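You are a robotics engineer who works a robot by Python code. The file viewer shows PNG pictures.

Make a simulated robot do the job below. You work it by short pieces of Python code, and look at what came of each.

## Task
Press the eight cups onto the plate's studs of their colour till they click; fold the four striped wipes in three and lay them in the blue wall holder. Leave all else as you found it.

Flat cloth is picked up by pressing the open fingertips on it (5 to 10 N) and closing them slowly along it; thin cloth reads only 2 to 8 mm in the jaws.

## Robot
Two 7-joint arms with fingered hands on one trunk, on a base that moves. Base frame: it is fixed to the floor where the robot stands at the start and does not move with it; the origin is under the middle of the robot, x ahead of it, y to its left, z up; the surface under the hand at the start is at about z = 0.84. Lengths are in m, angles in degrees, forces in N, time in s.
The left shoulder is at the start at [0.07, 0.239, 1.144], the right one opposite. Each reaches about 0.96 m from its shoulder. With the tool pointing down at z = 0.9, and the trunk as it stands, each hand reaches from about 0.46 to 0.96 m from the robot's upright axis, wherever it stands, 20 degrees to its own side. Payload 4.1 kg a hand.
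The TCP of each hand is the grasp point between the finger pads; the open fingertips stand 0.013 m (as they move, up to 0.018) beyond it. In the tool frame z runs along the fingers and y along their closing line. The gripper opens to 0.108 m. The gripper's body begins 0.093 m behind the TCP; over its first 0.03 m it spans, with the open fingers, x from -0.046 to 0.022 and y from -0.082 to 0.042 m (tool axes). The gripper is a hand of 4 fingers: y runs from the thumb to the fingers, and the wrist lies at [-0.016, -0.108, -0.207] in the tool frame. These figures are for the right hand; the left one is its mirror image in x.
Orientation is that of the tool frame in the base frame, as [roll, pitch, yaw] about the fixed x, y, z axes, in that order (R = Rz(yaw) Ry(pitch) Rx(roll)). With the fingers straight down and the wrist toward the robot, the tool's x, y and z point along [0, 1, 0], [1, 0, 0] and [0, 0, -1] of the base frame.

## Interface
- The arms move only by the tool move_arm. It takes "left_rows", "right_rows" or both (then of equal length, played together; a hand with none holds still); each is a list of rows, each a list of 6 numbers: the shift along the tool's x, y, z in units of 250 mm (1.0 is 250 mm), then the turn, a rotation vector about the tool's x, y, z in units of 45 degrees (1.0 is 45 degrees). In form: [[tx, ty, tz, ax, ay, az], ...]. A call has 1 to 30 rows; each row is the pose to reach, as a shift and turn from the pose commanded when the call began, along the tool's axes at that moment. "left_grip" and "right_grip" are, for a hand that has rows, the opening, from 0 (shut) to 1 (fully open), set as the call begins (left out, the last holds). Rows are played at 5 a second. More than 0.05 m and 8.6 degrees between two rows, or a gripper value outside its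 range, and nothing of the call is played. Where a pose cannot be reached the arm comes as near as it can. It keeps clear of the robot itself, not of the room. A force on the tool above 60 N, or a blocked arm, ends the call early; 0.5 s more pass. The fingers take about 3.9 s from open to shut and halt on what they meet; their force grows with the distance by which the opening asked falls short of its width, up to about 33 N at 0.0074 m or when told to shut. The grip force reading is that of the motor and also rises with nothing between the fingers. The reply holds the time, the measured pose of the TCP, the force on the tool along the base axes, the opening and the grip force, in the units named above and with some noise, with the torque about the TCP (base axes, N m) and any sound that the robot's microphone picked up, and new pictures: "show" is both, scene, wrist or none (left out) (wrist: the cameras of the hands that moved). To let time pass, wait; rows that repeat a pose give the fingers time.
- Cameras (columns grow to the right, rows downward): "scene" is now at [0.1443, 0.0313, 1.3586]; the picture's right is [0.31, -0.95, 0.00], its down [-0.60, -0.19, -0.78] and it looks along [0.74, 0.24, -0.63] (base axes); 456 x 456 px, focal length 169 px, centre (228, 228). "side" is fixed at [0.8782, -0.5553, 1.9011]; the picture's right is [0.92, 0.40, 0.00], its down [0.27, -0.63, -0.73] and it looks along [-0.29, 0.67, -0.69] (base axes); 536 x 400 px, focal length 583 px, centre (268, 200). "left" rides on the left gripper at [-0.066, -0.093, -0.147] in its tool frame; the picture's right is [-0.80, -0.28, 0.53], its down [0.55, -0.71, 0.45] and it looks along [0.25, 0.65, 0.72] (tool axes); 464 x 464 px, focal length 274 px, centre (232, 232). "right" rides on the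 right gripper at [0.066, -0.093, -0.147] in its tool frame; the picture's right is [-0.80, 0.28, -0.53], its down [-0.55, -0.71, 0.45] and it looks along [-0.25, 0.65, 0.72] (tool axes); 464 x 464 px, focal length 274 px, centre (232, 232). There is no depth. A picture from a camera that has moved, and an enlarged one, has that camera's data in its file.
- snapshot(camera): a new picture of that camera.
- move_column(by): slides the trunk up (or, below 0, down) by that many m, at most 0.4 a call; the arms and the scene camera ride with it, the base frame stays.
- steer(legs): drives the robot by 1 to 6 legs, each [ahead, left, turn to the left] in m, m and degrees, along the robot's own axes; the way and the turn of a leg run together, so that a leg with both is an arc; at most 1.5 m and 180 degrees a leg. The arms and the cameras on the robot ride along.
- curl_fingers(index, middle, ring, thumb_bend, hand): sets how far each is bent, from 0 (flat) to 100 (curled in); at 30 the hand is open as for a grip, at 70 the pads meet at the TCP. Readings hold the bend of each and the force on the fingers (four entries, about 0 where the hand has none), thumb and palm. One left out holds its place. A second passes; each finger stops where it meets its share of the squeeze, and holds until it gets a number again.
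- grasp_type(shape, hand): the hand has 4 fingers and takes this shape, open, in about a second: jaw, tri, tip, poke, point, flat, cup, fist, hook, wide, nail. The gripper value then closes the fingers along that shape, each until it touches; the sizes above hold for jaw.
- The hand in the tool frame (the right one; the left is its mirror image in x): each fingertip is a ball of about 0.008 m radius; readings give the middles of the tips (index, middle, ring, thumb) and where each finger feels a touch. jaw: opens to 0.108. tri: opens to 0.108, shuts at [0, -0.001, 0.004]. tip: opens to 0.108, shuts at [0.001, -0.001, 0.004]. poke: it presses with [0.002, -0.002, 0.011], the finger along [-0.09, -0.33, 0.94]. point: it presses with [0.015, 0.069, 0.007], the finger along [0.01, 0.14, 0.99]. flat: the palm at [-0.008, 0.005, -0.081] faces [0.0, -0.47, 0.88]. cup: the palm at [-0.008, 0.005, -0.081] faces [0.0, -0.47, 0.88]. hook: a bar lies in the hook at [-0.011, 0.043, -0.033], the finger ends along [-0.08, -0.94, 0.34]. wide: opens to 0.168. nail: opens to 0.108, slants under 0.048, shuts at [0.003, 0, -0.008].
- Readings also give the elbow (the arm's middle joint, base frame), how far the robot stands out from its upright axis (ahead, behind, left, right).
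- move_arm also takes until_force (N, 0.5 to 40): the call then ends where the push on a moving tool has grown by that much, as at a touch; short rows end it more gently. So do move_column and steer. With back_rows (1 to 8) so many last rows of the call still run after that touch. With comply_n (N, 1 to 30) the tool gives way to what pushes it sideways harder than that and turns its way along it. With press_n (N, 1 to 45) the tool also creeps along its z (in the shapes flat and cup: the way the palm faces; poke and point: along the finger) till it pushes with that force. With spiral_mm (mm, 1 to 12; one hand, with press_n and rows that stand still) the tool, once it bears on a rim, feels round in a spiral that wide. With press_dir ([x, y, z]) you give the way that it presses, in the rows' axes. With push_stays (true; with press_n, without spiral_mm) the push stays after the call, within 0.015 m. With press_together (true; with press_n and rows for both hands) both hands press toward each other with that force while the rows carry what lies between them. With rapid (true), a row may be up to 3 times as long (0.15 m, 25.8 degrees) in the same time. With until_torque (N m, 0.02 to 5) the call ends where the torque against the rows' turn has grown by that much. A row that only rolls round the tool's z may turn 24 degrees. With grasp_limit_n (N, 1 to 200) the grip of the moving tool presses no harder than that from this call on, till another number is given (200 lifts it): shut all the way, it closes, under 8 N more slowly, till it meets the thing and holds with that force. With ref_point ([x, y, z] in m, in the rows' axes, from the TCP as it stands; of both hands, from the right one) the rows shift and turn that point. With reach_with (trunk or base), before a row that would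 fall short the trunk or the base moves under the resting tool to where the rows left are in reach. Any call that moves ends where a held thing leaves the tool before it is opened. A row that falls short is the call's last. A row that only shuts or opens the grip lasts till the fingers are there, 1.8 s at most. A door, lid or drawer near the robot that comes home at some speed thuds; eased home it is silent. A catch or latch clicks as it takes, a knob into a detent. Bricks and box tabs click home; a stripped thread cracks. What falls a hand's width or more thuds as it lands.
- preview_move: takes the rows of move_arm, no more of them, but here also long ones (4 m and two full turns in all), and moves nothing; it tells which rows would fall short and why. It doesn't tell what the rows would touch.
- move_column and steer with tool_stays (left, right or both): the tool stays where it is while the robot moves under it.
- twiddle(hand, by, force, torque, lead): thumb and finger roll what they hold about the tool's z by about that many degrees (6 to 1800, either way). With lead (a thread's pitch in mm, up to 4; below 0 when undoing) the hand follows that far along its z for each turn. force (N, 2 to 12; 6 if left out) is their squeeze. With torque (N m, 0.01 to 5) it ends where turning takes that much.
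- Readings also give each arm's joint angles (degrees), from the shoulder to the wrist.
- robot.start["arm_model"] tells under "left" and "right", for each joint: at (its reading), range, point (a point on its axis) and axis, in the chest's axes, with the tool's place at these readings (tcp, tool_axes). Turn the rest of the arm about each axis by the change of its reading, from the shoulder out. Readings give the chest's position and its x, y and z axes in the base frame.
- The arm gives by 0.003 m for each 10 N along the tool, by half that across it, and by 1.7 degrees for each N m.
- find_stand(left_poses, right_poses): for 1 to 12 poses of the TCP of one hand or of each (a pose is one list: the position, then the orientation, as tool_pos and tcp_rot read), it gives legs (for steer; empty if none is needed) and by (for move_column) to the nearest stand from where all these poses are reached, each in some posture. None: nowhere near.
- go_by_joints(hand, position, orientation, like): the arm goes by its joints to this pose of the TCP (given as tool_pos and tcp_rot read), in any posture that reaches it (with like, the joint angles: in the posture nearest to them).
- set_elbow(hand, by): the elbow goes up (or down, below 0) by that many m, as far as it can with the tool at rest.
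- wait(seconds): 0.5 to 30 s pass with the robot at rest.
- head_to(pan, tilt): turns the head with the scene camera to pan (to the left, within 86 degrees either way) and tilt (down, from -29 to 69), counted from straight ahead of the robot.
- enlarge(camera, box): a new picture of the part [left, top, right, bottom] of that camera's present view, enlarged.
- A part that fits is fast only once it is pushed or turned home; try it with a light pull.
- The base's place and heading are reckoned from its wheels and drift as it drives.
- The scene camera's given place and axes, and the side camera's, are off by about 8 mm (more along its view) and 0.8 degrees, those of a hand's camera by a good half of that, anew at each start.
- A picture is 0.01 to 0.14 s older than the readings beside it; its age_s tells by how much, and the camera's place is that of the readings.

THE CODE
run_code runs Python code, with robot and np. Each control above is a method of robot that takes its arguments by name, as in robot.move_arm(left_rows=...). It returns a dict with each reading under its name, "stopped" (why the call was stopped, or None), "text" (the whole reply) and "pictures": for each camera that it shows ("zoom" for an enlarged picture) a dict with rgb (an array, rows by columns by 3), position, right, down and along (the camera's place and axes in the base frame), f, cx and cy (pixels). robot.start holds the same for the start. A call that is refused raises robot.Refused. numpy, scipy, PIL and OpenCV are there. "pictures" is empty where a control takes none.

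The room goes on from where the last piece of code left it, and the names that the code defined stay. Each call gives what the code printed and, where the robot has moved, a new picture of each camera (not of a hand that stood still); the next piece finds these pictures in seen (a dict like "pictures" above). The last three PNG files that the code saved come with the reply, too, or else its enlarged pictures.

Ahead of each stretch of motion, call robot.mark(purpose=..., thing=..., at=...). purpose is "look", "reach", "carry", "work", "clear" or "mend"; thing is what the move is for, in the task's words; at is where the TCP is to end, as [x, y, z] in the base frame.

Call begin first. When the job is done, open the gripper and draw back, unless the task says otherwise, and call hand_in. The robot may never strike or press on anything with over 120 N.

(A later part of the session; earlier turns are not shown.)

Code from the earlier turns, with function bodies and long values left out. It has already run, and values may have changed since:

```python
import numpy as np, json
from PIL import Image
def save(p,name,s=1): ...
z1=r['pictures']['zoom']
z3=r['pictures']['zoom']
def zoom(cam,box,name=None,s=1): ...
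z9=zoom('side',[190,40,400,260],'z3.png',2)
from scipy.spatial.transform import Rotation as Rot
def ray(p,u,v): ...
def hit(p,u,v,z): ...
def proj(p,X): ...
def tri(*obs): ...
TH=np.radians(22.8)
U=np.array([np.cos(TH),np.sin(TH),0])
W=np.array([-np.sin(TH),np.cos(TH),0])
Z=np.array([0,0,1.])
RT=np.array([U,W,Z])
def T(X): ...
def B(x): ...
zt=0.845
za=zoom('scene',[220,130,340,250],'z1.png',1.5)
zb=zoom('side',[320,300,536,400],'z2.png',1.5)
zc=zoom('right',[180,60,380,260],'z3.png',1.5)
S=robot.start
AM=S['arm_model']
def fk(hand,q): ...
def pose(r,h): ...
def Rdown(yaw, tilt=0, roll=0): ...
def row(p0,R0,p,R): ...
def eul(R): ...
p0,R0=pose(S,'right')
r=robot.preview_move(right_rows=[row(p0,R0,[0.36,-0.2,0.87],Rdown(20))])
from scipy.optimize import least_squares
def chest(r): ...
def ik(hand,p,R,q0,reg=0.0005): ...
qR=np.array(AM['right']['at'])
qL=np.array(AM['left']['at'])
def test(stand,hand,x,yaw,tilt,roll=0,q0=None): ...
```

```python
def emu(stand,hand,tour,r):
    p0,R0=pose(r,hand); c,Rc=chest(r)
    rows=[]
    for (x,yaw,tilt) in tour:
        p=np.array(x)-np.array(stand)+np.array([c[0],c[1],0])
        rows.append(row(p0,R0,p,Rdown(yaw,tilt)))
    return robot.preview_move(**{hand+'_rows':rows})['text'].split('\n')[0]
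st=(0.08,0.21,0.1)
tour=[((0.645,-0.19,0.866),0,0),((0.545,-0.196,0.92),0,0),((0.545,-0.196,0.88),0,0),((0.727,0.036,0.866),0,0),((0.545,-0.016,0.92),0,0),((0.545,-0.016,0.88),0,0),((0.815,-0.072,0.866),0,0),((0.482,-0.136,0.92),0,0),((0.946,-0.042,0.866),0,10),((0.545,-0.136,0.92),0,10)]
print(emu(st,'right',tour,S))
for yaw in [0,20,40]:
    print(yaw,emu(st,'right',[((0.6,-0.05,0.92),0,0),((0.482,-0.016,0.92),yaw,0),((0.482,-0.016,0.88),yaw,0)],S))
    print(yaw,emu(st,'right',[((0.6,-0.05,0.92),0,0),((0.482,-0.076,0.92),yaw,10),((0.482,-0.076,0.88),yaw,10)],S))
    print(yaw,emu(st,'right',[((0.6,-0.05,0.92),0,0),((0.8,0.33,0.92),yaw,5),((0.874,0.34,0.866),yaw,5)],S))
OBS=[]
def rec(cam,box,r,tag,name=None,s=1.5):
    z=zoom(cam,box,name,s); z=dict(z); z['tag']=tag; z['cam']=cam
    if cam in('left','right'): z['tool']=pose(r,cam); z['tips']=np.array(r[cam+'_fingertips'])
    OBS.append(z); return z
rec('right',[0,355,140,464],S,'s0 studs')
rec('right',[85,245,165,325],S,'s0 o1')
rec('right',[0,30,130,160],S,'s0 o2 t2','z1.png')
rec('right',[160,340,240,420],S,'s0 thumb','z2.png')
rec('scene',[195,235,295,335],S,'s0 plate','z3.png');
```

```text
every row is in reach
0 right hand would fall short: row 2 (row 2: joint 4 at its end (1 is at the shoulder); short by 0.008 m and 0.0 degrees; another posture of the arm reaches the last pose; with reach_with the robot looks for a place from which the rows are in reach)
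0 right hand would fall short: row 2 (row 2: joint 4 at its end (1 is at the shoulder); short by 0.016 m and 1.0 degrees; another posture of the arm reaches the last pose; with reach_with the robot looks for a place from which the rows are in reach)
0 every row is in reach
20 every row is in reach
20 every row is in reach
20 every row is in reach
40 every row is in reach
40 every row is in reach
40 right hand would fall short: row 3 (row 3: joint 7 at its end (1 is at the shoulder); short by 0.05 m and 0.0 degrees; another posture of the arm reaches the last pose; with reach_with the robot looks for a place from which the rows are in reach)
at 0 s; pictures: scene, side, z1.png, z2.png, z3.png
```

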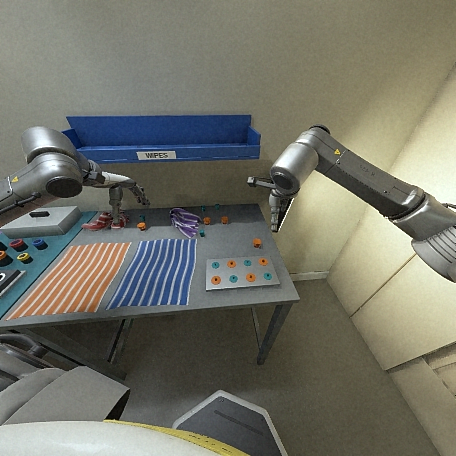

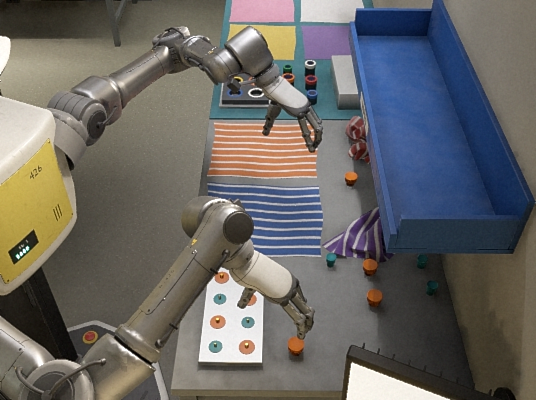

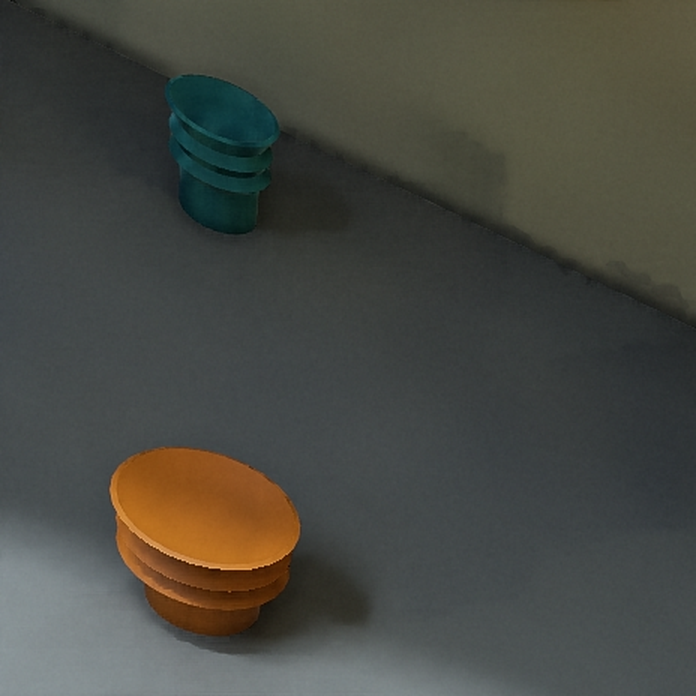

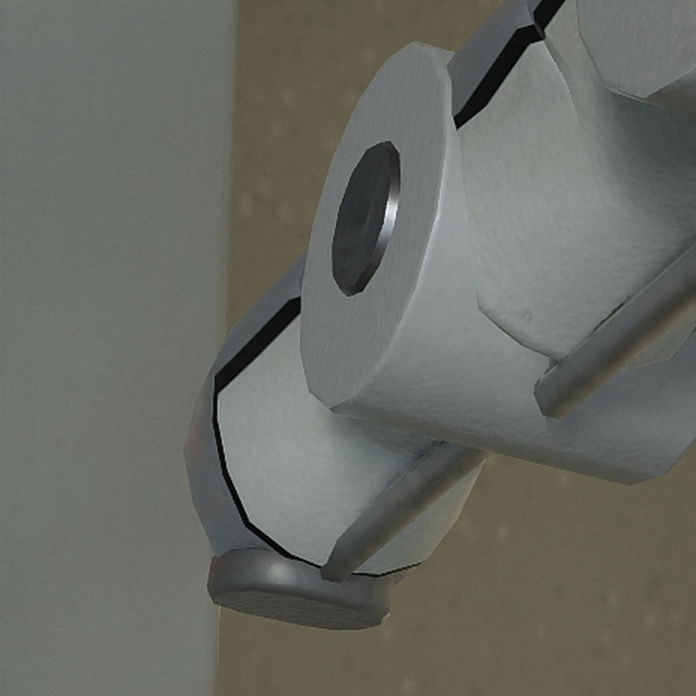

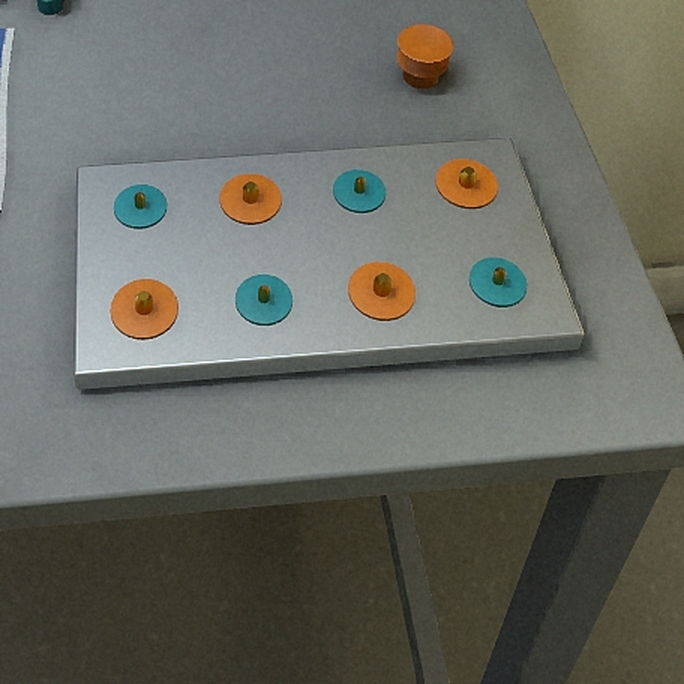

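```python
def leg_to(r,u,w,head=22.8):
    x,y,h=r['robot x, y, heading']
    d=B([u,w,0])[:2]-np.array([x,y]); th=np.radians(head-h)
    a=np.radians(h)+th/2
    k=1 if abs(th)<1e-4 else (th/2)/np.sin(th/2)
    l=k*np.array([[np.cos(a),np.sin(a)],[-np.sin(a),np.cos(a)]])@d
    return [float(l[0]),float(l[1]),float(head-h)]
def brief(r,hands=('right',)):
    s=f"t={r['time_s']} stopped={r['stopped']} base={T(list(r['robot x, y, heading'][:2])+[0])[:2]} h={r['robot x, y, heading'][2]} chestz={r['chest position'][2]}"
    for h in hands:
        p,R=pose(r,h); Rt=RT@R
        s+=f"\n {h}: T={T(p)} y={Rt[:,1].round(3)} z={Rt[:,2].round(3)} F={T(r[h+'_ft_force']).round(1)} M={r[h+'_moment']} open={r[h+'_opening']} gf={r[h+'_grip_force']} ff={r[h+'_finger forces']} q={np.round(r[h+'_joint angles'])}"
    known=set(S.keys())
    for k in r:
        if k not in known: s+=f"\n  [{k}]: {r[k]}"
    print(s)
robot.mark(purpose='reach',thing='cups',at=list(S['right_tool_pos']))
lg=leg_to(S,0.08,0.21); print(lg)
r=robot.steer(legs=[lg],tool_stays='right'); brief(r,('right','left'))
r=robot.move_column(by=0.1,tool_stays='right'); brief(r,('right','left'))
robot.mark(purpose='look',thing='cups',at=list(r['right_tool_pos']))
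r=robot.head_to(pan=0,tilt=48); print(r['text'])
```

```text
[0.03470969935429026, 0.2227084290444223, 22.8]
t=5.3 stopped=None base=[0.0784 0.2154] h=22.5 chestz=1.1426
 right: T=[ 0.5969 -0.2269  1.0199] y=[ 0.921 -0.391 -0.002] z=[-0.002 -0.001 -1.   ] F=[ 0.3 -0.6  0.4] M=[-0.02, 0.15, 0.05] open=0.108 gf=0.1 ff=[0.0, 0.0, 0.0, 0.0, 0.0, 0.0] q=[  41.  100.  -30.  116. -106.   73. -122.]
 left: T=[0.5688 0.674  1.0521] y=[ 1.    -0.005 -0.003] z=[-0.003 -0.002 -1.   ] F=[-0.9  0.9 -0.2] M=[0.07, -0.17, -0.06] open=0.1076 gf=0.1 ff=[0.1, 0.0, 0.1, 0.0, 0.1, 0.0] q=[ -1.  85.  22. 133.  77. -81.  41.]
t=7.5 stopped=None base=[0.0783 0.2153] h=22.5 chestz=1.2414
 right: T=[ 0.5973 -0.2269  1.0197] y=[ 0.921 -0.391 -0.002] z=[-0.002 -0.001 -1.   ] F=[0.8 0.  0.4] M=[-0.2, 0.03, -0.07] open=0.108 gf=0.0 ff=[0.0, 0.1, 0.0, 0.0, 0.0, 0.0] q=[  33.   95.  -34.  118. -118.   66. -114.]
 left: T=[0.5693 0.6745 1.1514] y=[ 1.    -0.005 -0.005] z=[-0.005 -0.002 -1.   ] F=[-1.3  2.9  0.4] M=[-0.36, -0.38, -0.25] open=0.1076 gf=0.1 ff=[0.0, 0.0, 0.0, 0.0, 0.1, 0.0] q=[ -1.  85.  22. 133.  77. -81.  41.]
time_s: 8.7
left_tool_pos: [0.2631, 0.8417, 1.1516]
left_tcp_rot: [-179.8, 0.1, 112.5]
left_ft_force: [-2.3, 2.4, 0.4]
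left_moment: [-0.39, -0.34, -0.27]
left_opening: 0.1076
left_grip_force: 0.0
left_shape: jaw
left_bend: [30.0, 30.0, 30.0, 30.0]
left_finger forces: [0.0, 0.0, 0.1, 0.0, 0.0, 0.1]
left_fingertips: [[-0.0085, 0.0614, 0.0035], [0.0098, 0.0611, 0.0039], [0.028, 0.0617, 0.0], [0.006, -0.0612, 0.002]]
left_joint angles: [-0.9, 85.1, 22.4, 132.7, 76.7, -81.3, 41.1]
left_elbow: [-0.159, 0.838, 1.221]
right_tool_pos: [0.6385, 0.0222, 1.0202]
right_tcp_rot: [-179.9, 0.1, 89.8]
right_ft_force: [0.7, 0.2, 0.2]
right_moment: [-0.2, 0.02, -0.06]
right_opening: 0.108
right_grip_force: 0.0
right_shape: jaw
right_bend: [30.0, 30.0, 30.0, 30.0]
right_finger forces: [0.0, 0.0, 0.0, 0.0, 0.1, 0.1]
right_fingertips: [[0.0097, 0.0618, 0.0034], [-0.0102, 0.0618, 0.0044], [-0.028, 0.0615, 0.0003], [-0.0066, -0.0607, 0.0019]]
right_joint angles: [33.4, 95.2, -34.1, 118.0, -118.1, 66.5, -114.5]
right_elbow: [0.369, -0.28, 1.291]
trunk travel left (down, up): [-0.749, 0.191]
robot x, y, heading: [-0.0112, 0.2288, 22.5]
stands out: [0.6, 0.29, 0.7, 0.69]
chest position: [-0.0079, 0.2272, 1.2414]
chest axes: [[0.9241, 0.3822, -0.0024], [-0.3822, 0.9241, -0.0001], [0.0022, 0.001, 1.0]]
head pan, tilt: [-0.1, 48.0]
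at 9 s; pictures: scene, left, side
```

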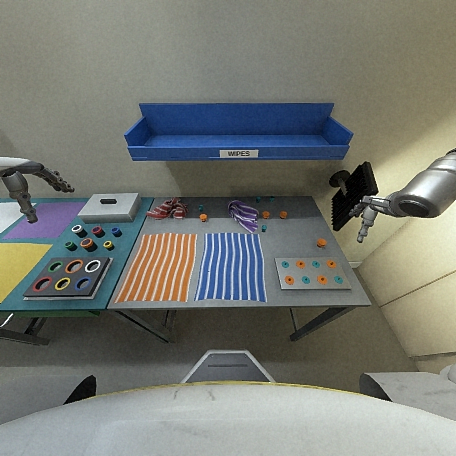

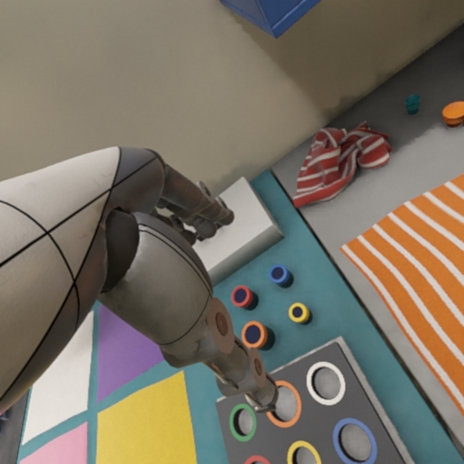

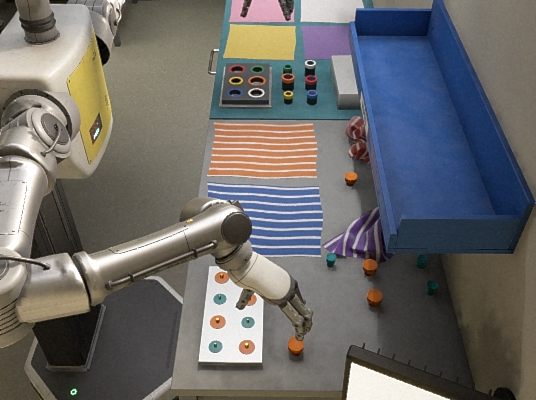

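```python
import cv2
R_=r
a=rec('right',[0,355,140,464],r,'s1 studs')
b=rec('right',[85,245,165,325],r,'s1 o1')
c=rec('right',[0,30,130,160],r,'s1 o2 t2')
d=rec('scene',[270,225,360,315],r,'s1 plate','z1.png')
e=rec('scene',[220,175,300,255],r,'s1 cups','z2.png')
f_=rec('scene',[140,175,220,255],r,'s1 cupsL','z3.png')
def colmask(rgb,col):
    hsv=cv2.cvtColor(cv2.GaussianBlur(np.asarray(rgb).astype(np.uint8),(3,3),0),cv2.COLOR_RGB2HSV).astype(float)
    h,s,v=hsv[...,0]*2,hsv[...,1]/255,hsv[...,2]/255
    if col=='o': return ((h>8)&(h<50)&(s>0.38)&(v>0.15))
    return ((h>160)&(h<205)&(s>0.36)&(v>0.1))
def blobs(p,col,amin=150):
    m=colmask(p['rgb'],col).astype(np.uint8)
    m=cv2.morphologyEx(m,cv2.MORPH_OPEN,np.ones((3,3),np.uint8))
    cs,_=cv2.findContours(m,cv2.RETR_EXTERNAL,cv2.CHAIN_APPROX_NONE)
    return [c[:,0,:].astype(float)+0.5 for c in cs if cv2.contourArea(c)>amin]
def hits(p,uv,z):
    d=np.array(p['along'])[None]+np.outer((uv[:,0]-p['cx'])/p['f'],p['right'])+np.outer((uv[:,1]-p['cy'])/p['f'],p['down'])
    o=np.array(p['position']); return o+d*((z-o[2])/d[:,2])[:,None]
def circfit(xy):
    A=np.c_[2*xy,np.ones(len(xy))];s=np.linalg.lstsq(A,(xy**2).sum(1),rcond=None)[0]
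    x0=np.r_[s[:2],np.sqrt(s[2]+s[0]**2+s[1]**2)]
    s=least_squares(lambda x:np.linalg.norm(xy-x[:2],axis=1)-x[2],x0,loss='cauchy',f_scale=0.0003)
    return s.x,np.median(np.abs(s.fun))
def discs(p,z=0.858):
    out=[]
    for col in 'ot':
        for c in blobs(p,col):
            x,e=circfit(hits(p,c,z)[:,:2]); out.append((col,T([x[0],x[1],z]),x[2],e,c))
    return out
for o in [OBS[0],a,OBS[4],d]:
    print(o['tag'])
    for x in discs(o): print('  ',x[0],x[1],round(x[2],4),round(x[3],5))
```

```text
s0 studs
   o [ 0.5434 -0.1897  0.858 ] 0.0168 7e-05
   t [ 0.4802 -0.1895  0.858 ] 0.0135 0.00022
   t [ 0.5435 -0.1297  0.858 ] 0.0142 5e-05
s1 studs
   o [ 0.5436 -0.1877  0.858 ] 0.0168 6e-05
   t [ 0.48   -0.1876  0.858 ] 0.014 0.00018
   t [ 0.5437 -0.1276  0.858 ] 0.0142 5e-05
s0 plate
   o [ 0.483  -0.0163  0.858 ] 0.0166 0.00019
   o [ 0.4831 -0.1361  0.858 ] 0.0168 0.0002
   o [ 0.5471 -0.0761  0.858 ] 0.0168 0.00022
   o [ 0.5472 -0.196   0.858 ] 0.0171 0.00021
   o [ 0.6531 -0.1971  0.858 ] 0.0227 0.00333
   t [ 0.4832 -0.0762  0.858 ] 0.014 0.00019
   t [ 0.4831 -0.196   0.858 ] 0.0141 0.00017
   t [ 0.547  -0.0162  0.858 ] 0.0141 0.00021
   t [ 0.5471 -0.136   0.858 ] 0.0142 0.00023
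s1 plate
   o [ 0.4843 -0.0138  0.858 ] 0.0167 0.00016
   o [ 0.4848 -0.1335  0.858 ] 0.017 0.00021
   o [ 0.5486 -0.0735  0.858 ] 0.0169 0.0002
   o [ 0.5489 -0.1932  0.858 ] 0.0172 0.00023
   o [ 0.6535 -0.1959  0.858 ] 0.022 0.00253
   t [ 0.4845 -0.0737  0.858 ] 0.0142 0.00019
   t [ 0.4849 -0.1931  0.858 ] 0.0142 0.0002
   t [ 0.5483 -0.0136  0.858 ] 0.0142 0.00016
   t [ 0.5486 -0.1333  0.858 ] 0.0142 0.00019
at 9 s; pictures: z1.png, z2.png, z3.png
```

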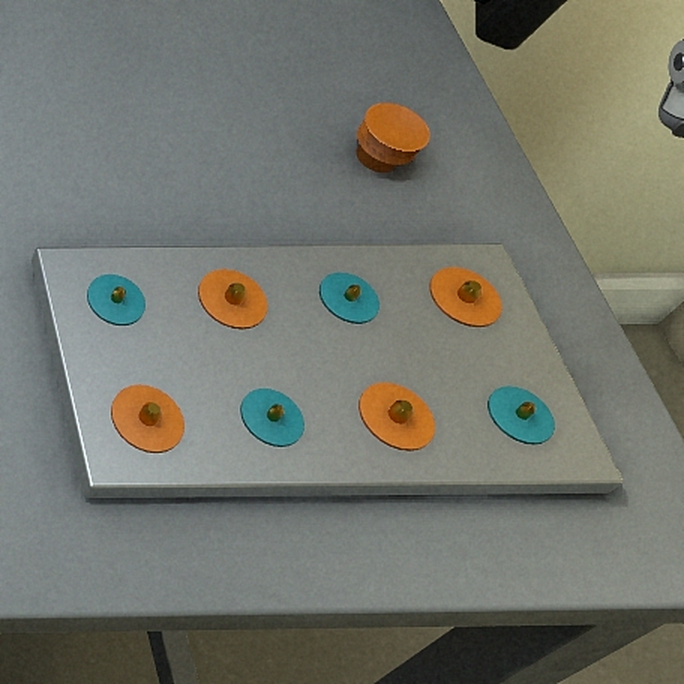

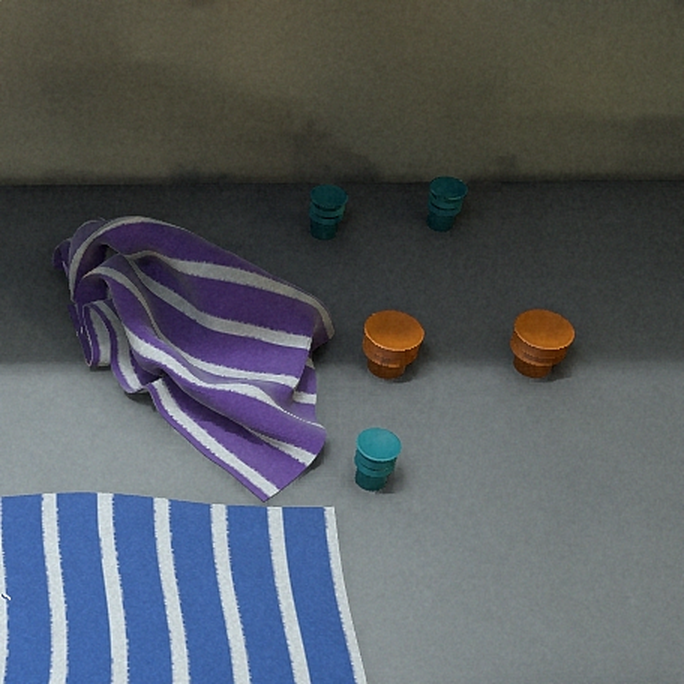

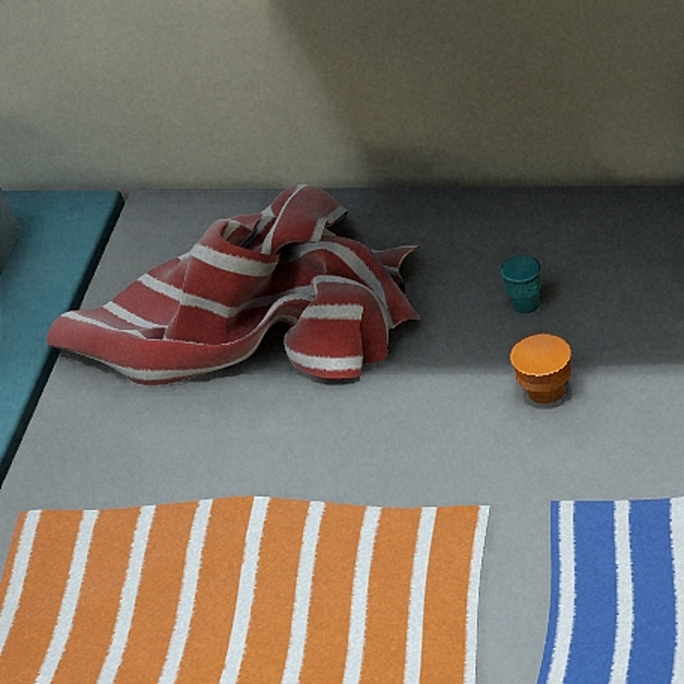

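```python
from scipy.spatial.transform import Slerp
from scipy.interpolate import PchipInterpolator
def RD(yaw=0,tilt=0,roll=0): return Rdown(22.8+yaw,tilt,roll)
def plan(p0,R0,wps,step=0.04,astep=7.0,n=None,rnd=0.03,ease=True):
    """wps: list of (p,R) in base frame; corners rounded; returns list of poses"""
    P=[np.array(p0,float)]+[np.array(w[0],float) for w in wps]
    V=[np.zeros(3)]+[Rot.from_matrix(R0.T@w[1]).as_rotvec() for w in wps]
    X=np.c_[np.array(P)/step,np.array(V)/np.radians(astep)]
    L=lambda d:np.maximum(np.linalg.norm(d[...,:3],axis=-1),np.linalg.norm(d[...,3:],axis=-1))
    pts=[X[0]]
    for i in range(1,len(X)-1):
        a,b,c=X[i-1],X[i],X[i+1]
        fa=min(0.5,rnd/step/max(L(b-a),1e-6)); fc=min(0.5,rnd/step/max(L(c-b),1e-6))
        A=b+(a-b)*fa; C=b+(c-b)*fc
        for t in np.linspace(0,1,9): pts.append((1-t)**2*A+2*t*(1-t)*b+t*t*C)
    pts.append(X[-1]); pts=np.array(pts)
    s=np.r_[0,np.cumsum(L(np.diff(pts,axis=0))+1e-9)]
    N=n or max(1,int(np.ceil(s[-1]+(1.5 if ease and s[-1]>0.3 else 0))))
    wgt=np.ones(N)
    if ease and N>=3: wgt[0]=0.55; wgt[-1]=0.35
    if ease and N>=5: wgt[-2]=0.75
    ss=np.cumsum(wgt)/wgt.sum()*s[-1]
    Y=np.array([np.interp(ss,s,pts[:,k]) for k in range(6)]).T
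    return [(y[:3]*step,R0@Rot.from_rotvec(y[3:]*np.radians(astep)).as_matrix()) for y in Y]
LOG=[]
def go(right=None,left=None,rg=None,lg=None,step=0.04,astep=7.0,n=None,rnd=0.03,hold=0,ease=True,preview=False,quiet=False,**kw):
    global R_
    hs={h:w for h,w in(('right',right),('left',left)) if w is not None}
    st={h:pose(R_,h) for h in hs}
    N=n or max(len(plan(*st[h],hs[h],step,astep,None,rnd,ease)) for h in hs)
    args={}
    for h in hs:
        ps=plan(*st[h],hs[h],step,astep,N,rnd,ease); ps=ps+[ps[-1]]*hold
        args[h+'_rows']=[[float(v) for v in row(*st[h],p,R)] for p,R in ps]
    if preview: return robot.preview_move(**args)['text'].split('\n')[0]
    if rg is not None: args['right_grip']=float(rg)
    if lg is not None: args['left_grip']=float(lg)
    R_=robot.move_arm(**args,**kw); LOG.append(R_)
    if not quiet: brief(R_,tuple(hs))
    return R_
def mark(purpose,thing,x): robot.mark(purpose=purpose,thing=thing,at=[round(float(v),4) for v in B(x)])
mark('reach','orange cup',[0.645,-0.188,0.915])
r=go(right=[(B([0.645,-0.188,0.915]),RD(0))],rg=0.56,step=0.03,astep=5,hold=3)
print(r['right_fingertips'])
a=rec('right',[0,0,464,464],r,'h1 full','z1.png')
```

```text
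t=11.3 stopped=None base=[0.0783 0.2153] h=22.5 chestz=1.2415
 right: T=[ 0.6434 -0.1875  0.916 ] y=[ 1.    -0.002  0.002] z=[ 0.002 -0.    -1.   ] F=[ 0.3 -0.2  0.4] M=[-0.01, 0.15, 0.03] open=0.0592 gf=0.0 ff=[0.0, 0.0, 0.0, 0.0, 0.0, 0.0] q=[  32.   82.  -41.  107. -122.   50. -139.]
  [left_mean force]: [-1.89, 2.83, 0.44]
  [right_mean force]: [0.2, 0.08, 0.89]
  [right joints allow a turn about the tool's z of]: [330.0, -10.0]
[[0.0096, 0.0374, 0.0034], [-0.0101, 0.0376, 0.0039], [-0.0267, 0.0385, 0.0001], [-0.0038, -0.038, 0.0025]]
at 11 s; pictures: scene, right, side, z1.png
```

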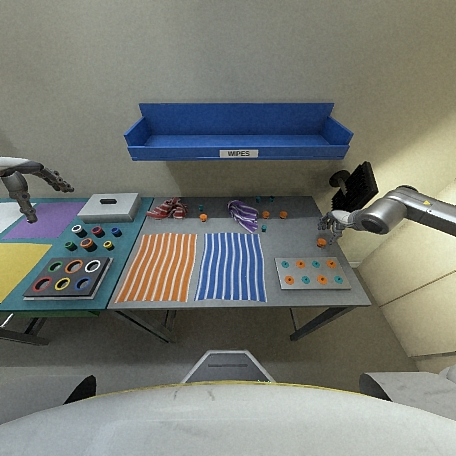

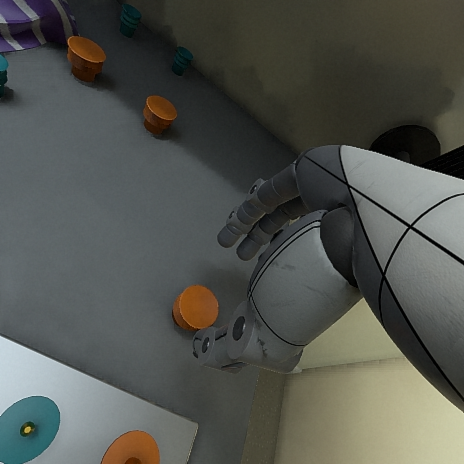

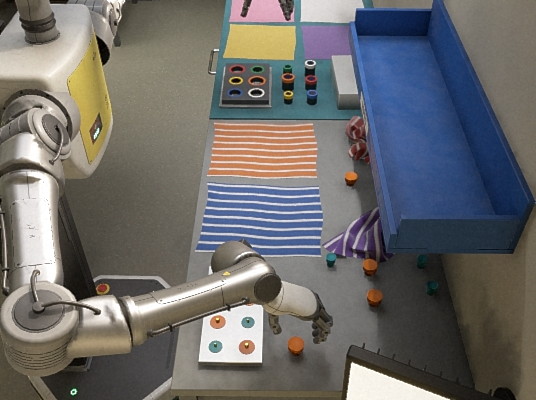

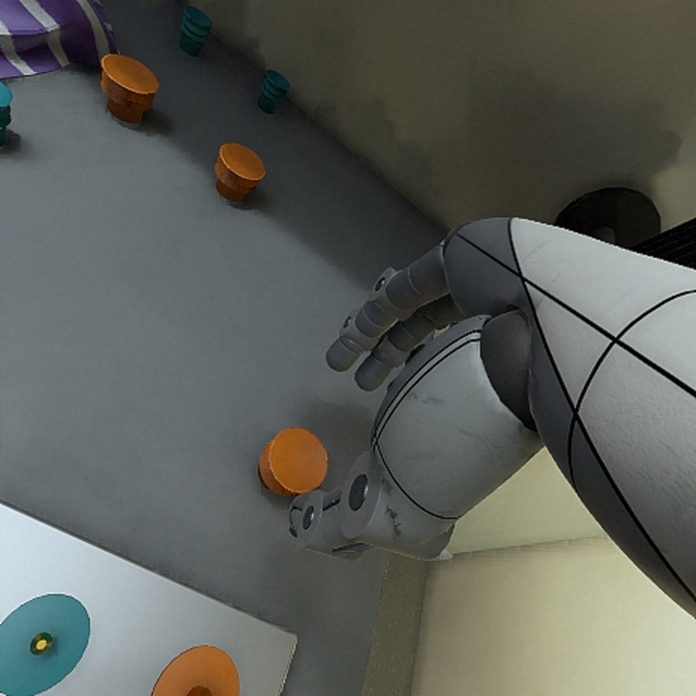

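```python
def overlay(p,pts,name,s=1.5,circ=None):
    im=cv2.resize(np.asarray(p['rgb']).astype(np.uint8),None,fx=s,fy=s,interpolation=cv2.INTER_CUBIC).copy()
    for i,X in enumerate(pts):
        uv=proj(p,X)*s; cv2.drawMarker(im,(int(round(uv[0])),int(round(uv[1]))),(0,255,0),cv2.MARKER_CROSS,8,1)
        if circ:
            dist=(np.array(X)-p['position'])@p['along']; cv2.circle(im,(int(round(uv[0])),int(round(uv[1]))),int(round(circ*p['f']*s/dist)),(255,0,0),1)
    Image.fromarray(im).save(name)
p,R=pose(r,'right')
a=rec('right',[0,300,164,464],r,'h1 studs')
b=rec('right',[150,270,250,370],r,'h1 o1'); overlay(b,[p+R@t for t in b['tips']],'z1.png',2,0.008)
c=rec('right',[200,195,280,275],r,'h1 tips'); overlay(c,[p+R@t for t in c['tips']],'z2.png',2,0.008)
d=rec('right',[50,0,200,150],r,'h1 cups','z3.png',2)
for x in discs(a): print('  ',x[0],x[1],round(x[2],4),round(x[3],5))
```

```text
o [ 0.5402 -0.1894  0.858 ] 0.017 0.0001
   t [ 0.5402 -0.1293  0.858 ] 0.0143 7e-05
at 11 s; pictures: z1.png, z2.png, z3.png
```

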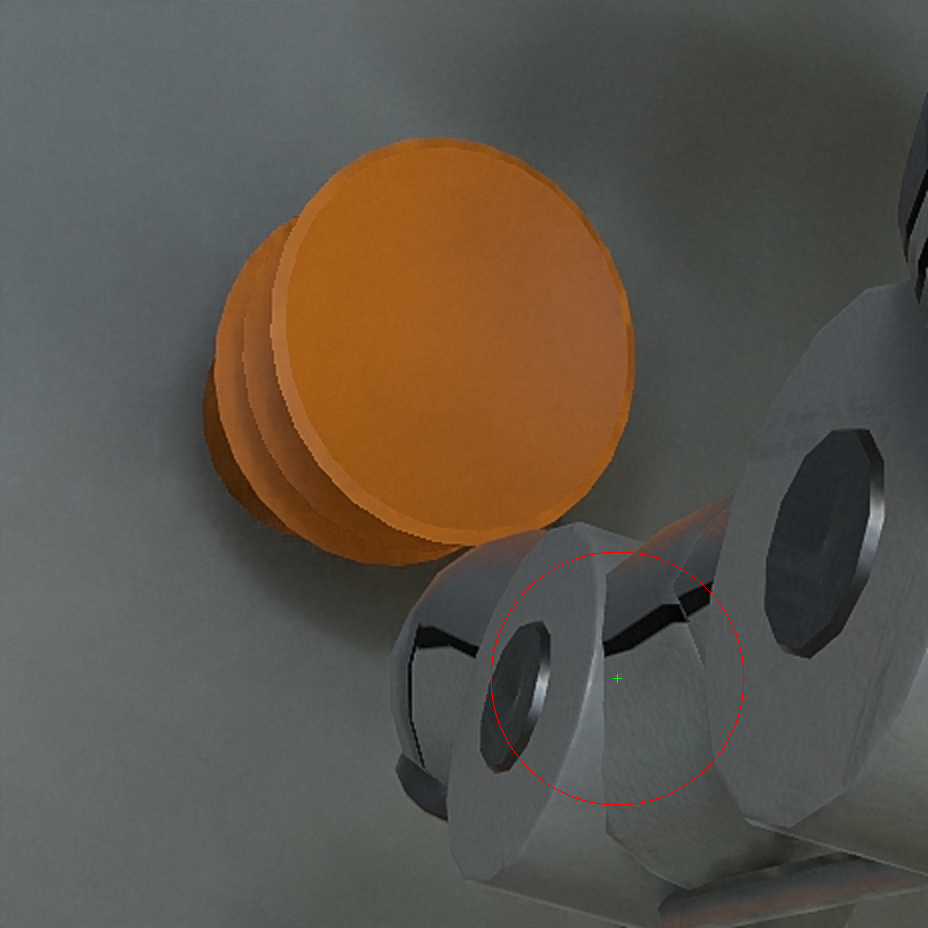

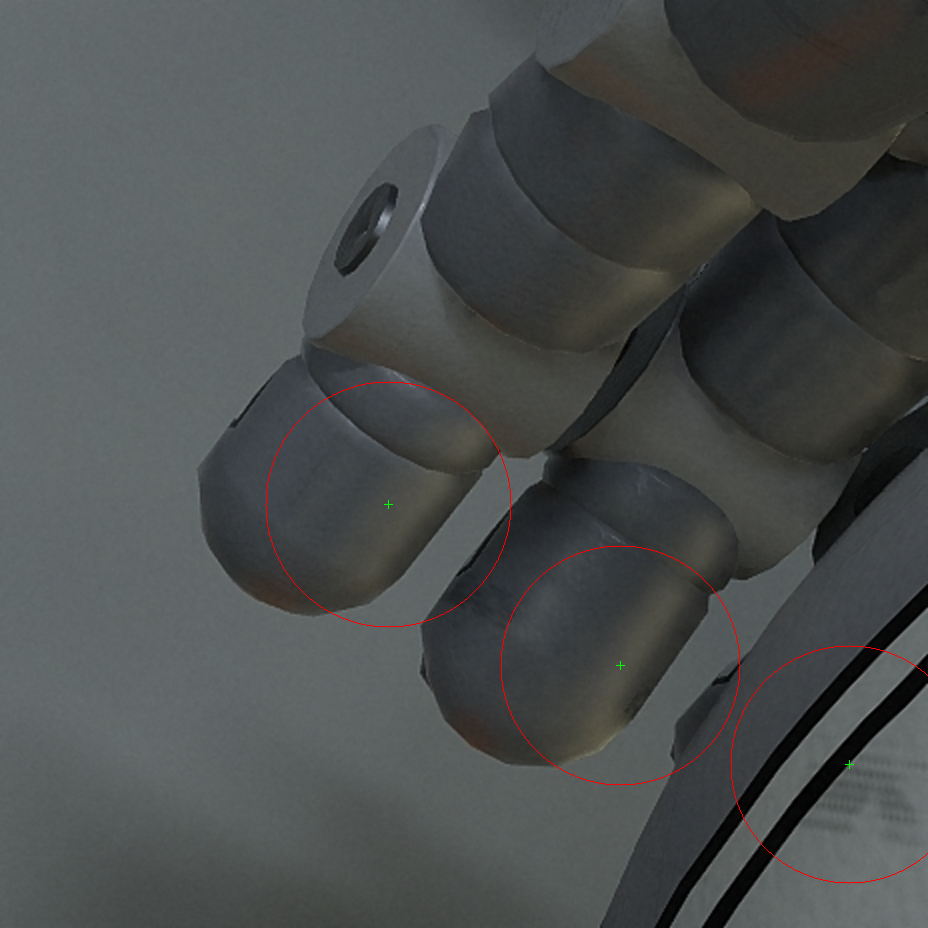

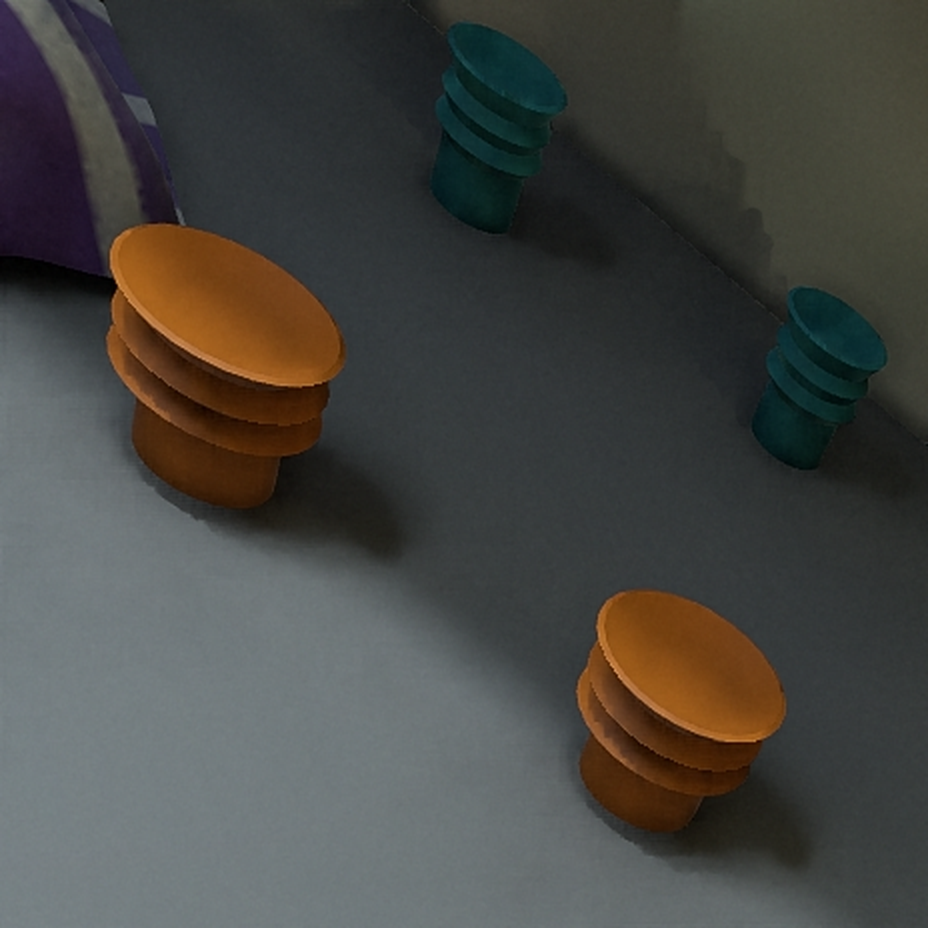

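```python
def corr(p,dl,dv=None):
    Rc=np.array([p['right'],p['down'],p['along']]).T
    u_,_,vt=np.linalg.svd(Rc); Rc=u_@vt
    R2=Rc@Rot.from_rotvec(dl[3:6]).as_matrix(); pos=np.array(p['position'])+Rc@dl[:3]
    if dv is not None:
        Rv=Rot.from_rotvec(dv[3:]).as_matrix(); c=p['tool'][0] if 'tool' in p else pos
        R2=Rv@R2; pos=c+Rv@(pos-c)+dv[:3]
    q=dict(p); q.update(position=pos,right=R2[:,0],down=R2[:,1],along=R2[:,2]); return q
CUPS0={'o1':(0.645,-0.188),'o2':(0.815,-0.07),'o3':(0.816,0.015),'o4':(0.804,0.327),'t1':(0.727,0.038),'t2':(0.946,-0.04),'t3':(0.939,0.036),'t4':(0.874,0.342)}
RC={'o':0.0175,'t':0.0125}
def inside(p,c,m=3): 
    h,w=p['rgb'].shape[:2]; return (c[:,0]>m)&(c[:,0]<w-m)&(c[:,1]>m)&(c[:,1]<h-m)
def lip(p,name,uw,ztop=0.873,amin=150,rad=None,half=85):
    col=name[0]; X=B([uw[0],uw[1],ztop]); uv=proj(p,X); h,w=p['rgb'].shape[:2]
    if (X-p['position'])@p['along']<0.05 or not(0<uv[0]<w and 0<uv[1]<h): return None
    dist=np.linalg.norm(X-p['position']); best=None
    for c in blobs(p,col,amin):
        dd=cv2.pointPolygonTest(c.astype(np.float32),(float(uv[0]),float(uv[1])),True)*dist/p['f']
        if dd>-0.008 and (best is None or dd>best[0]): best=(dd,c)
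    if best is None: return None
    c=best[1]; c=c[inside(p,c)]; xy=hits(p,c,ztop)[:,:2]
    away=X[:2]-np.array(p['position'])[:2]; away/=np.linalg.norm(away)
    rr=rad or RC[col]
    ctr=xy[np.argmax(xy@away)]-away*rr
    for it in range(4):
        d=xy-ctr; n=np.linalg.norm(d,axis=1); sel=((d@away)/n>np.cos(np.radians(half)))&(np.abs(n-rr)<(0.005 if it<2 else 0.0015))
        if sel.sum()<10: return None
        s=least_squares(lambda x:np.linalg.norm(xy[sel]-x,axis=1)-rr,ctr,loss='cauchy',f_scale=0.0004); ctr=s.x
    return dict(c=c[sel],xy=T([ctr[0],ctr[1],ztop]),e=np.median(np.abs(s.fun)),free=circfit(xy[sel])[0][2],n=int(sel.sum()))
for o in OBS:
    for n_,uw in CUPS0.items():
        l=lip(o,n_,uw)
        if l: print(o['tag'],n_,l['xy'],round(l['e'],5),round(l['free'],4),l['n'])
```

```text
s0 o1 o1 [ 0.6417 -0.1871  0.873 ] 0.00016 0.0169 253
s0 o2 t2 o2 [ 0.8162 -0.0647  0.873 ] 0.00013 0.017 146
s0 o2 t2 t2 [ 0.9464 -0.0343  0.873 ] 0.00017 0.0119 87
s0 plate o1 [ 0.643  -0.1927  0.873 ] 0.00028 0.0168 44
s1 o1 o1 [ 0.6419 -0.1849  0.873 ] 0.00017 0.0169 253
s1 o2 t2 o2 [ 0.8161 -0.062   0.873 ] 0.00015 0.017 146
s1 o2 t2 t2 [ 0.9462 -0.0312  0.873 ] 0.00018 0.0119 88
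s1 plate o1 [ 0.6458 -0.1881  0.873 ] 0.00024 0.017 52
s1 cups o2 [ 0.819  -0.0649  0.873 ] 0.00021 0.0173 47
s1 cups o3 [0.819  0.0212 0.873 ] 0.00027 0.0174 47
s1 cups t1 [0.7305 0.0436 0.873 ] 0.0003 0.0118 37
s1 cups t2 [ 0.948  -0.0336  0.873 ] 0.00022 0.0122 29
s1 cups t3 [0.9409 0.0432 0.873 ] 0.00029 0.012 31
s1 cupsL o4 [0.8015 0.3269 0.873 ] 0.00021 0.0175 48
s1 cupsL t4 [0.874  0.3454 0.873 ] 0.00041 0.0113 32
h1 full o1 [ 0.6383 -0.1862  0.873 ] 0.00025 0.0168 56
h1 full o2 [ 0.8116 -0.064   0.873 ] 0.00028 0.0164 37
h1 full o3 [0.8132 0.0234 0.873 ] 0.00028 0.0172 43
h1 full t2 [ 0.9377 -0.0346  0.873 ] 0.00035 0.0111 15
h1 full t3 [0.933  0.0425 0.873 ] 0.00029 0.0118 20
h1 o1 o1 [ 0.6383 -0.1859  0.873 ] 0.00014 0.0168 262
h1 cups o2 [ 0.8113 -0.0636  0.873 ] 0.00016 0.0168 114
h1 cups o3 [0.8128 0.0228 0.873 ] 0.00016 0.017 134
h1 cups t2 [ 0.9396 -0.0334  0.873 ] 0.00027 0.0114 59
h1 cups t3 [0.9341 0.0433 0.873 ] 0.00023 0.0115 67
at 11 s; pictures: none, as the robot has not moved
```

```python
RC={'o':0.0169,'t':0.0118}
STUD={'A0':(0,0,'t'),'A1':(0,1,'o'),'A2':(0,2,'t'),'A3':(0,3,'o'),'B0':(1,0,'o'),'B1':(1,1,'t'),'B2':(1,2,'o'),'B3':(1,3,'t')}
def studpos(g,n):
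    i,j,_=STUD[n]; a=g[3]; du=-i*g[4]; dw=-j*g[5]
    return np.array([g[0]+du*np.cos(a)-dw*np.sin(a),g[1]+du*np.sin(a)+dw*np.cos(a),g[2]])
G=np.array([0.545,-0.01,0.858,0,0.064,0.06,0.017,0.0142])
DL={'right':np.zeros(6),'left':np.zeros(6),'scene':np.zeros(6),'side':np.zeros(6)}
FEAT=[]; TIPS=[]; CUPS=dict(CUPS0); ZTOP=0.873; DONE=set(); GONE=set()
def addfeat(o,vid,verbose=True,cups=True):
    p=corr(o,DL[o['cam']])
    for col in 'ot':
        for c in blobs(o,col,400):
            c=c[inside(o,c)]
            if len(c)<60: continue
            xy=hits(p,c,G[2])[:,:2]; x,e=circfit(xy)
            for n in STUD:
                if n in DONE or STUD[n][2]!=col: continue
                if np.linalg.norm(B(studpos(G,n))[:2]-x[:2])<0.012 and abs(x[2]-(G[6] if col=='o' else G[7]))<0.0012 and e<0.0004:
                    ok=np.abs(np.linalg.norm(xy-x[:2],axis=1)-x[2])<0.0008
                    cc=c[ok]; cc=cc[np.linspace(0,len(cc)-1,24).astype(int)]
                    FEAT.append((o,vid,n,cc))
                    if verbose: print(o['tag'],n,T([x[0],x[1],G[2]]))
    if cups:
      for n,uw in CUPS.items():
        if n in GONE: continue
        l=lip(p,n,uw,ZTOP)
        if l and l['n']>25 and l['e']<0.0005:
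            cc=l['c'][np.linspace(0,l['n']-1,12).astype(int)]; FEAT.append((o,vid,n,cc))
            if verbose: print(o['tag'],n,l['xy'])
for o in OBS:
    if o['tag'].startswith('s1') or (o['tag'].startswith('h1') and 'full' not in o['tag'] and 'tips' not in o['tag']): addfeat(o,o['cam']+o['tag'][:2],False)
bo=[o for o in OBS if o['tag']=='h1 o1'][0]; co=[o for o in OBS if o['tag']=='h1 tips'][0]
def tipX(o,i): return o['tool'][0]+o['tool'][1]@o['tips'][i]
TIPS=[(co,tipX(co,0),(308/2,505/2)),(co,tipX(co,1),(531/2,655/2)),(bo,tipX(bo,3),(510/2,672/2))]
EXTRA=[]
def BA(show=True):
    global G,ZTOP,DV
    vids=sorted({f[1] for f in FEAT if not f[1].startswith('scene')}); cn=sorted({f[2] for f in FEAT if f[2] in CUPS})
    x0=np.r_[DL['right'],DL['scene'],G,ZTOP,RC['o'],RC['t'],np.ravel([CUPS[n] for n in cn]),np.zeros(6*len(vids))]
    def un(x):
        k=23+2*len(cn)
        return {'right':x[:6],'scene':x[6:12]},x[12:20],x[20],x[21:23],dict(zip(cn,x[23:k].reshape(-1,2))),dict(zip(vids,x[k:].reshape(-1,6)))
    def res(x):
        dl,g,zt,rc,cu,dv=un(x); out=[]
        for o,vid,n,c in FEAT:
            p=corr(o,dl[o['cam']],dv.get(vid))
            if n in STUD: X=B(studpos(g,n)); rr=g[6] if STUD[n][2]=='o' else g[7]
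            else: X=B([cu[n][0],cu[n][1],zt]); rr=rc[0] if n[0]=='o' else rc[1]
            e=np.linalg.norm(hits(p,c,X[2])[:,:2]-X[:2],axis=1)-rr
            out.append(e/(0.0005 if o['cam']=='right' else 0.001))
        for o,X,uv in TIPS:
            p=corr(o,dl['right']); out.append((proj(p,X)-uv)*((X-p['position'])@p['along'])/p['f']/0.0006)
        for fn in EXTRA: out.append(np.atleast_1d(fn(dl,g,zt,cu)))
        out+= [dl['right'][:3]/0.004,dl['right'][3:]/np.radians(0.4),dl['scene'][:3]/0.007,dl['scene'][3:]/np.radians(0.7),[(g[5]-0.06)/0.0002]]
        for v in dv.values(): out+=[v[:3]/0.0005,v[3:]/np.radians(0.1)]
        return np.concatenate(out)
    s=least_squares(res,x0,x_scale=0.001,loss='soft_l1',f_scale=2)
    dl,G,ZTOP,rc,cu,DV=un(s.x); DL.update(dl); RC.update(o=rc[0],t=rc[1]); CUPS.update(cu)
    sd=np.sqrt(np.diag(np.linalg.inv(s.jac.T@s.jac)))
    if show:
        print('rms',np.sqrt(np.mean(s.fun**2)));print('right',dl['right'],'sd',sd[:6]);print('scene',dl['scene']);print('G',G,'sd',sd[12:16],'ztop',ZTOP,sd[20],RC)
        print({k:np.round(v,4) for k,v in CUPS.items() if k not in GONE})
BA()
for o,X,uv in TIPS: print(proj(corr(o,DL['right']),X)-uv)
```

```text
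rms 0.29463964910821555
right [ 0.0047  0.0007  0.0014  0.0008  0.0054 -0.0078] sd [0.0007 0.0008 0.0016 0.0034 0.003  0.0041]
scene [ 0.0006  0.0007 -0.0045 -0.003   0.0023  0.0001]
G [ 0.5423 -0.0155  0.8608  0.0024  0.0638  0.0599  0.0169  0.0142] sd [0.0013 0.001  0.0018 0.0051] ztop 0.8728457754001819 0.0017636786911494982 {'o': np.float64(0.01704249505649666), 't': np.float64(0.011609477195681938)}
{'o1': array([ 0.6423, -0.1927]), 'o2': array([ 0.8156, -0.0684]), 'o3': array([0.8158, 0.0182]), 'o4': array([0.798 , 0.3248]), 't1': array([0.7275, 0.0402]), 't2': array([ 0.9452, -0.0373]), 't3': array([0.938 , 0.0397]), 't4': array([0.8709, 0.343 ])}
[-5.1097 -4.6898]
[0.5219 2.4245]
[4.5151 2.31  ]
at 11 s; pictures: none, as the robot has not moved
```

```python
def ring(x,r,n=60):
    a=np.linspace(0,2*np.pi,n); return [B([x[0]+r*np.cos(t),x[1]+r*np.sin(t),x[2]]) for t in a]
def draw(p,curves,name,s=2,cols=None):
    im=cv2.resize(np.asarray(p['rgb']).astype(np.uint8),None,fx=s,fy=s,interpolation=cv2.INTER_CUBIC).copy()
    for i,c in enumerate(curves):
        pts=np.array([proj(p,X)*s for X in c]).round().astype(np.int32)
        cv2.polylines(im,[pts],False,cols[i] if cols else (0,255,0),1)
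    Image.fromarray(im).save(name)
def C(o): return corr(o,DL[o['cam']])
d=rec('right',[55,25,120,90],r,'h1x o3'); e=rec('right',[105,0,155,50],r,'h1x t3')
def wire(n,prof): return [ring([*CUPS[n],ZTOP-dz],rr) for dz,rr in prof]
draw(C(d),wire('o3',[(0,0.017),(0.008,0.0156),(0.015,0.0156),(0.029,0.011)]),'z1.png')
draw(C(e),wire('t3',[(0,0.0118),(0.008,0.0108),(0.015,0.0108),(0.029,0.0085)]),'z2.png')
```

```text
at 11 s; pictures: z1.png, z2.png
```

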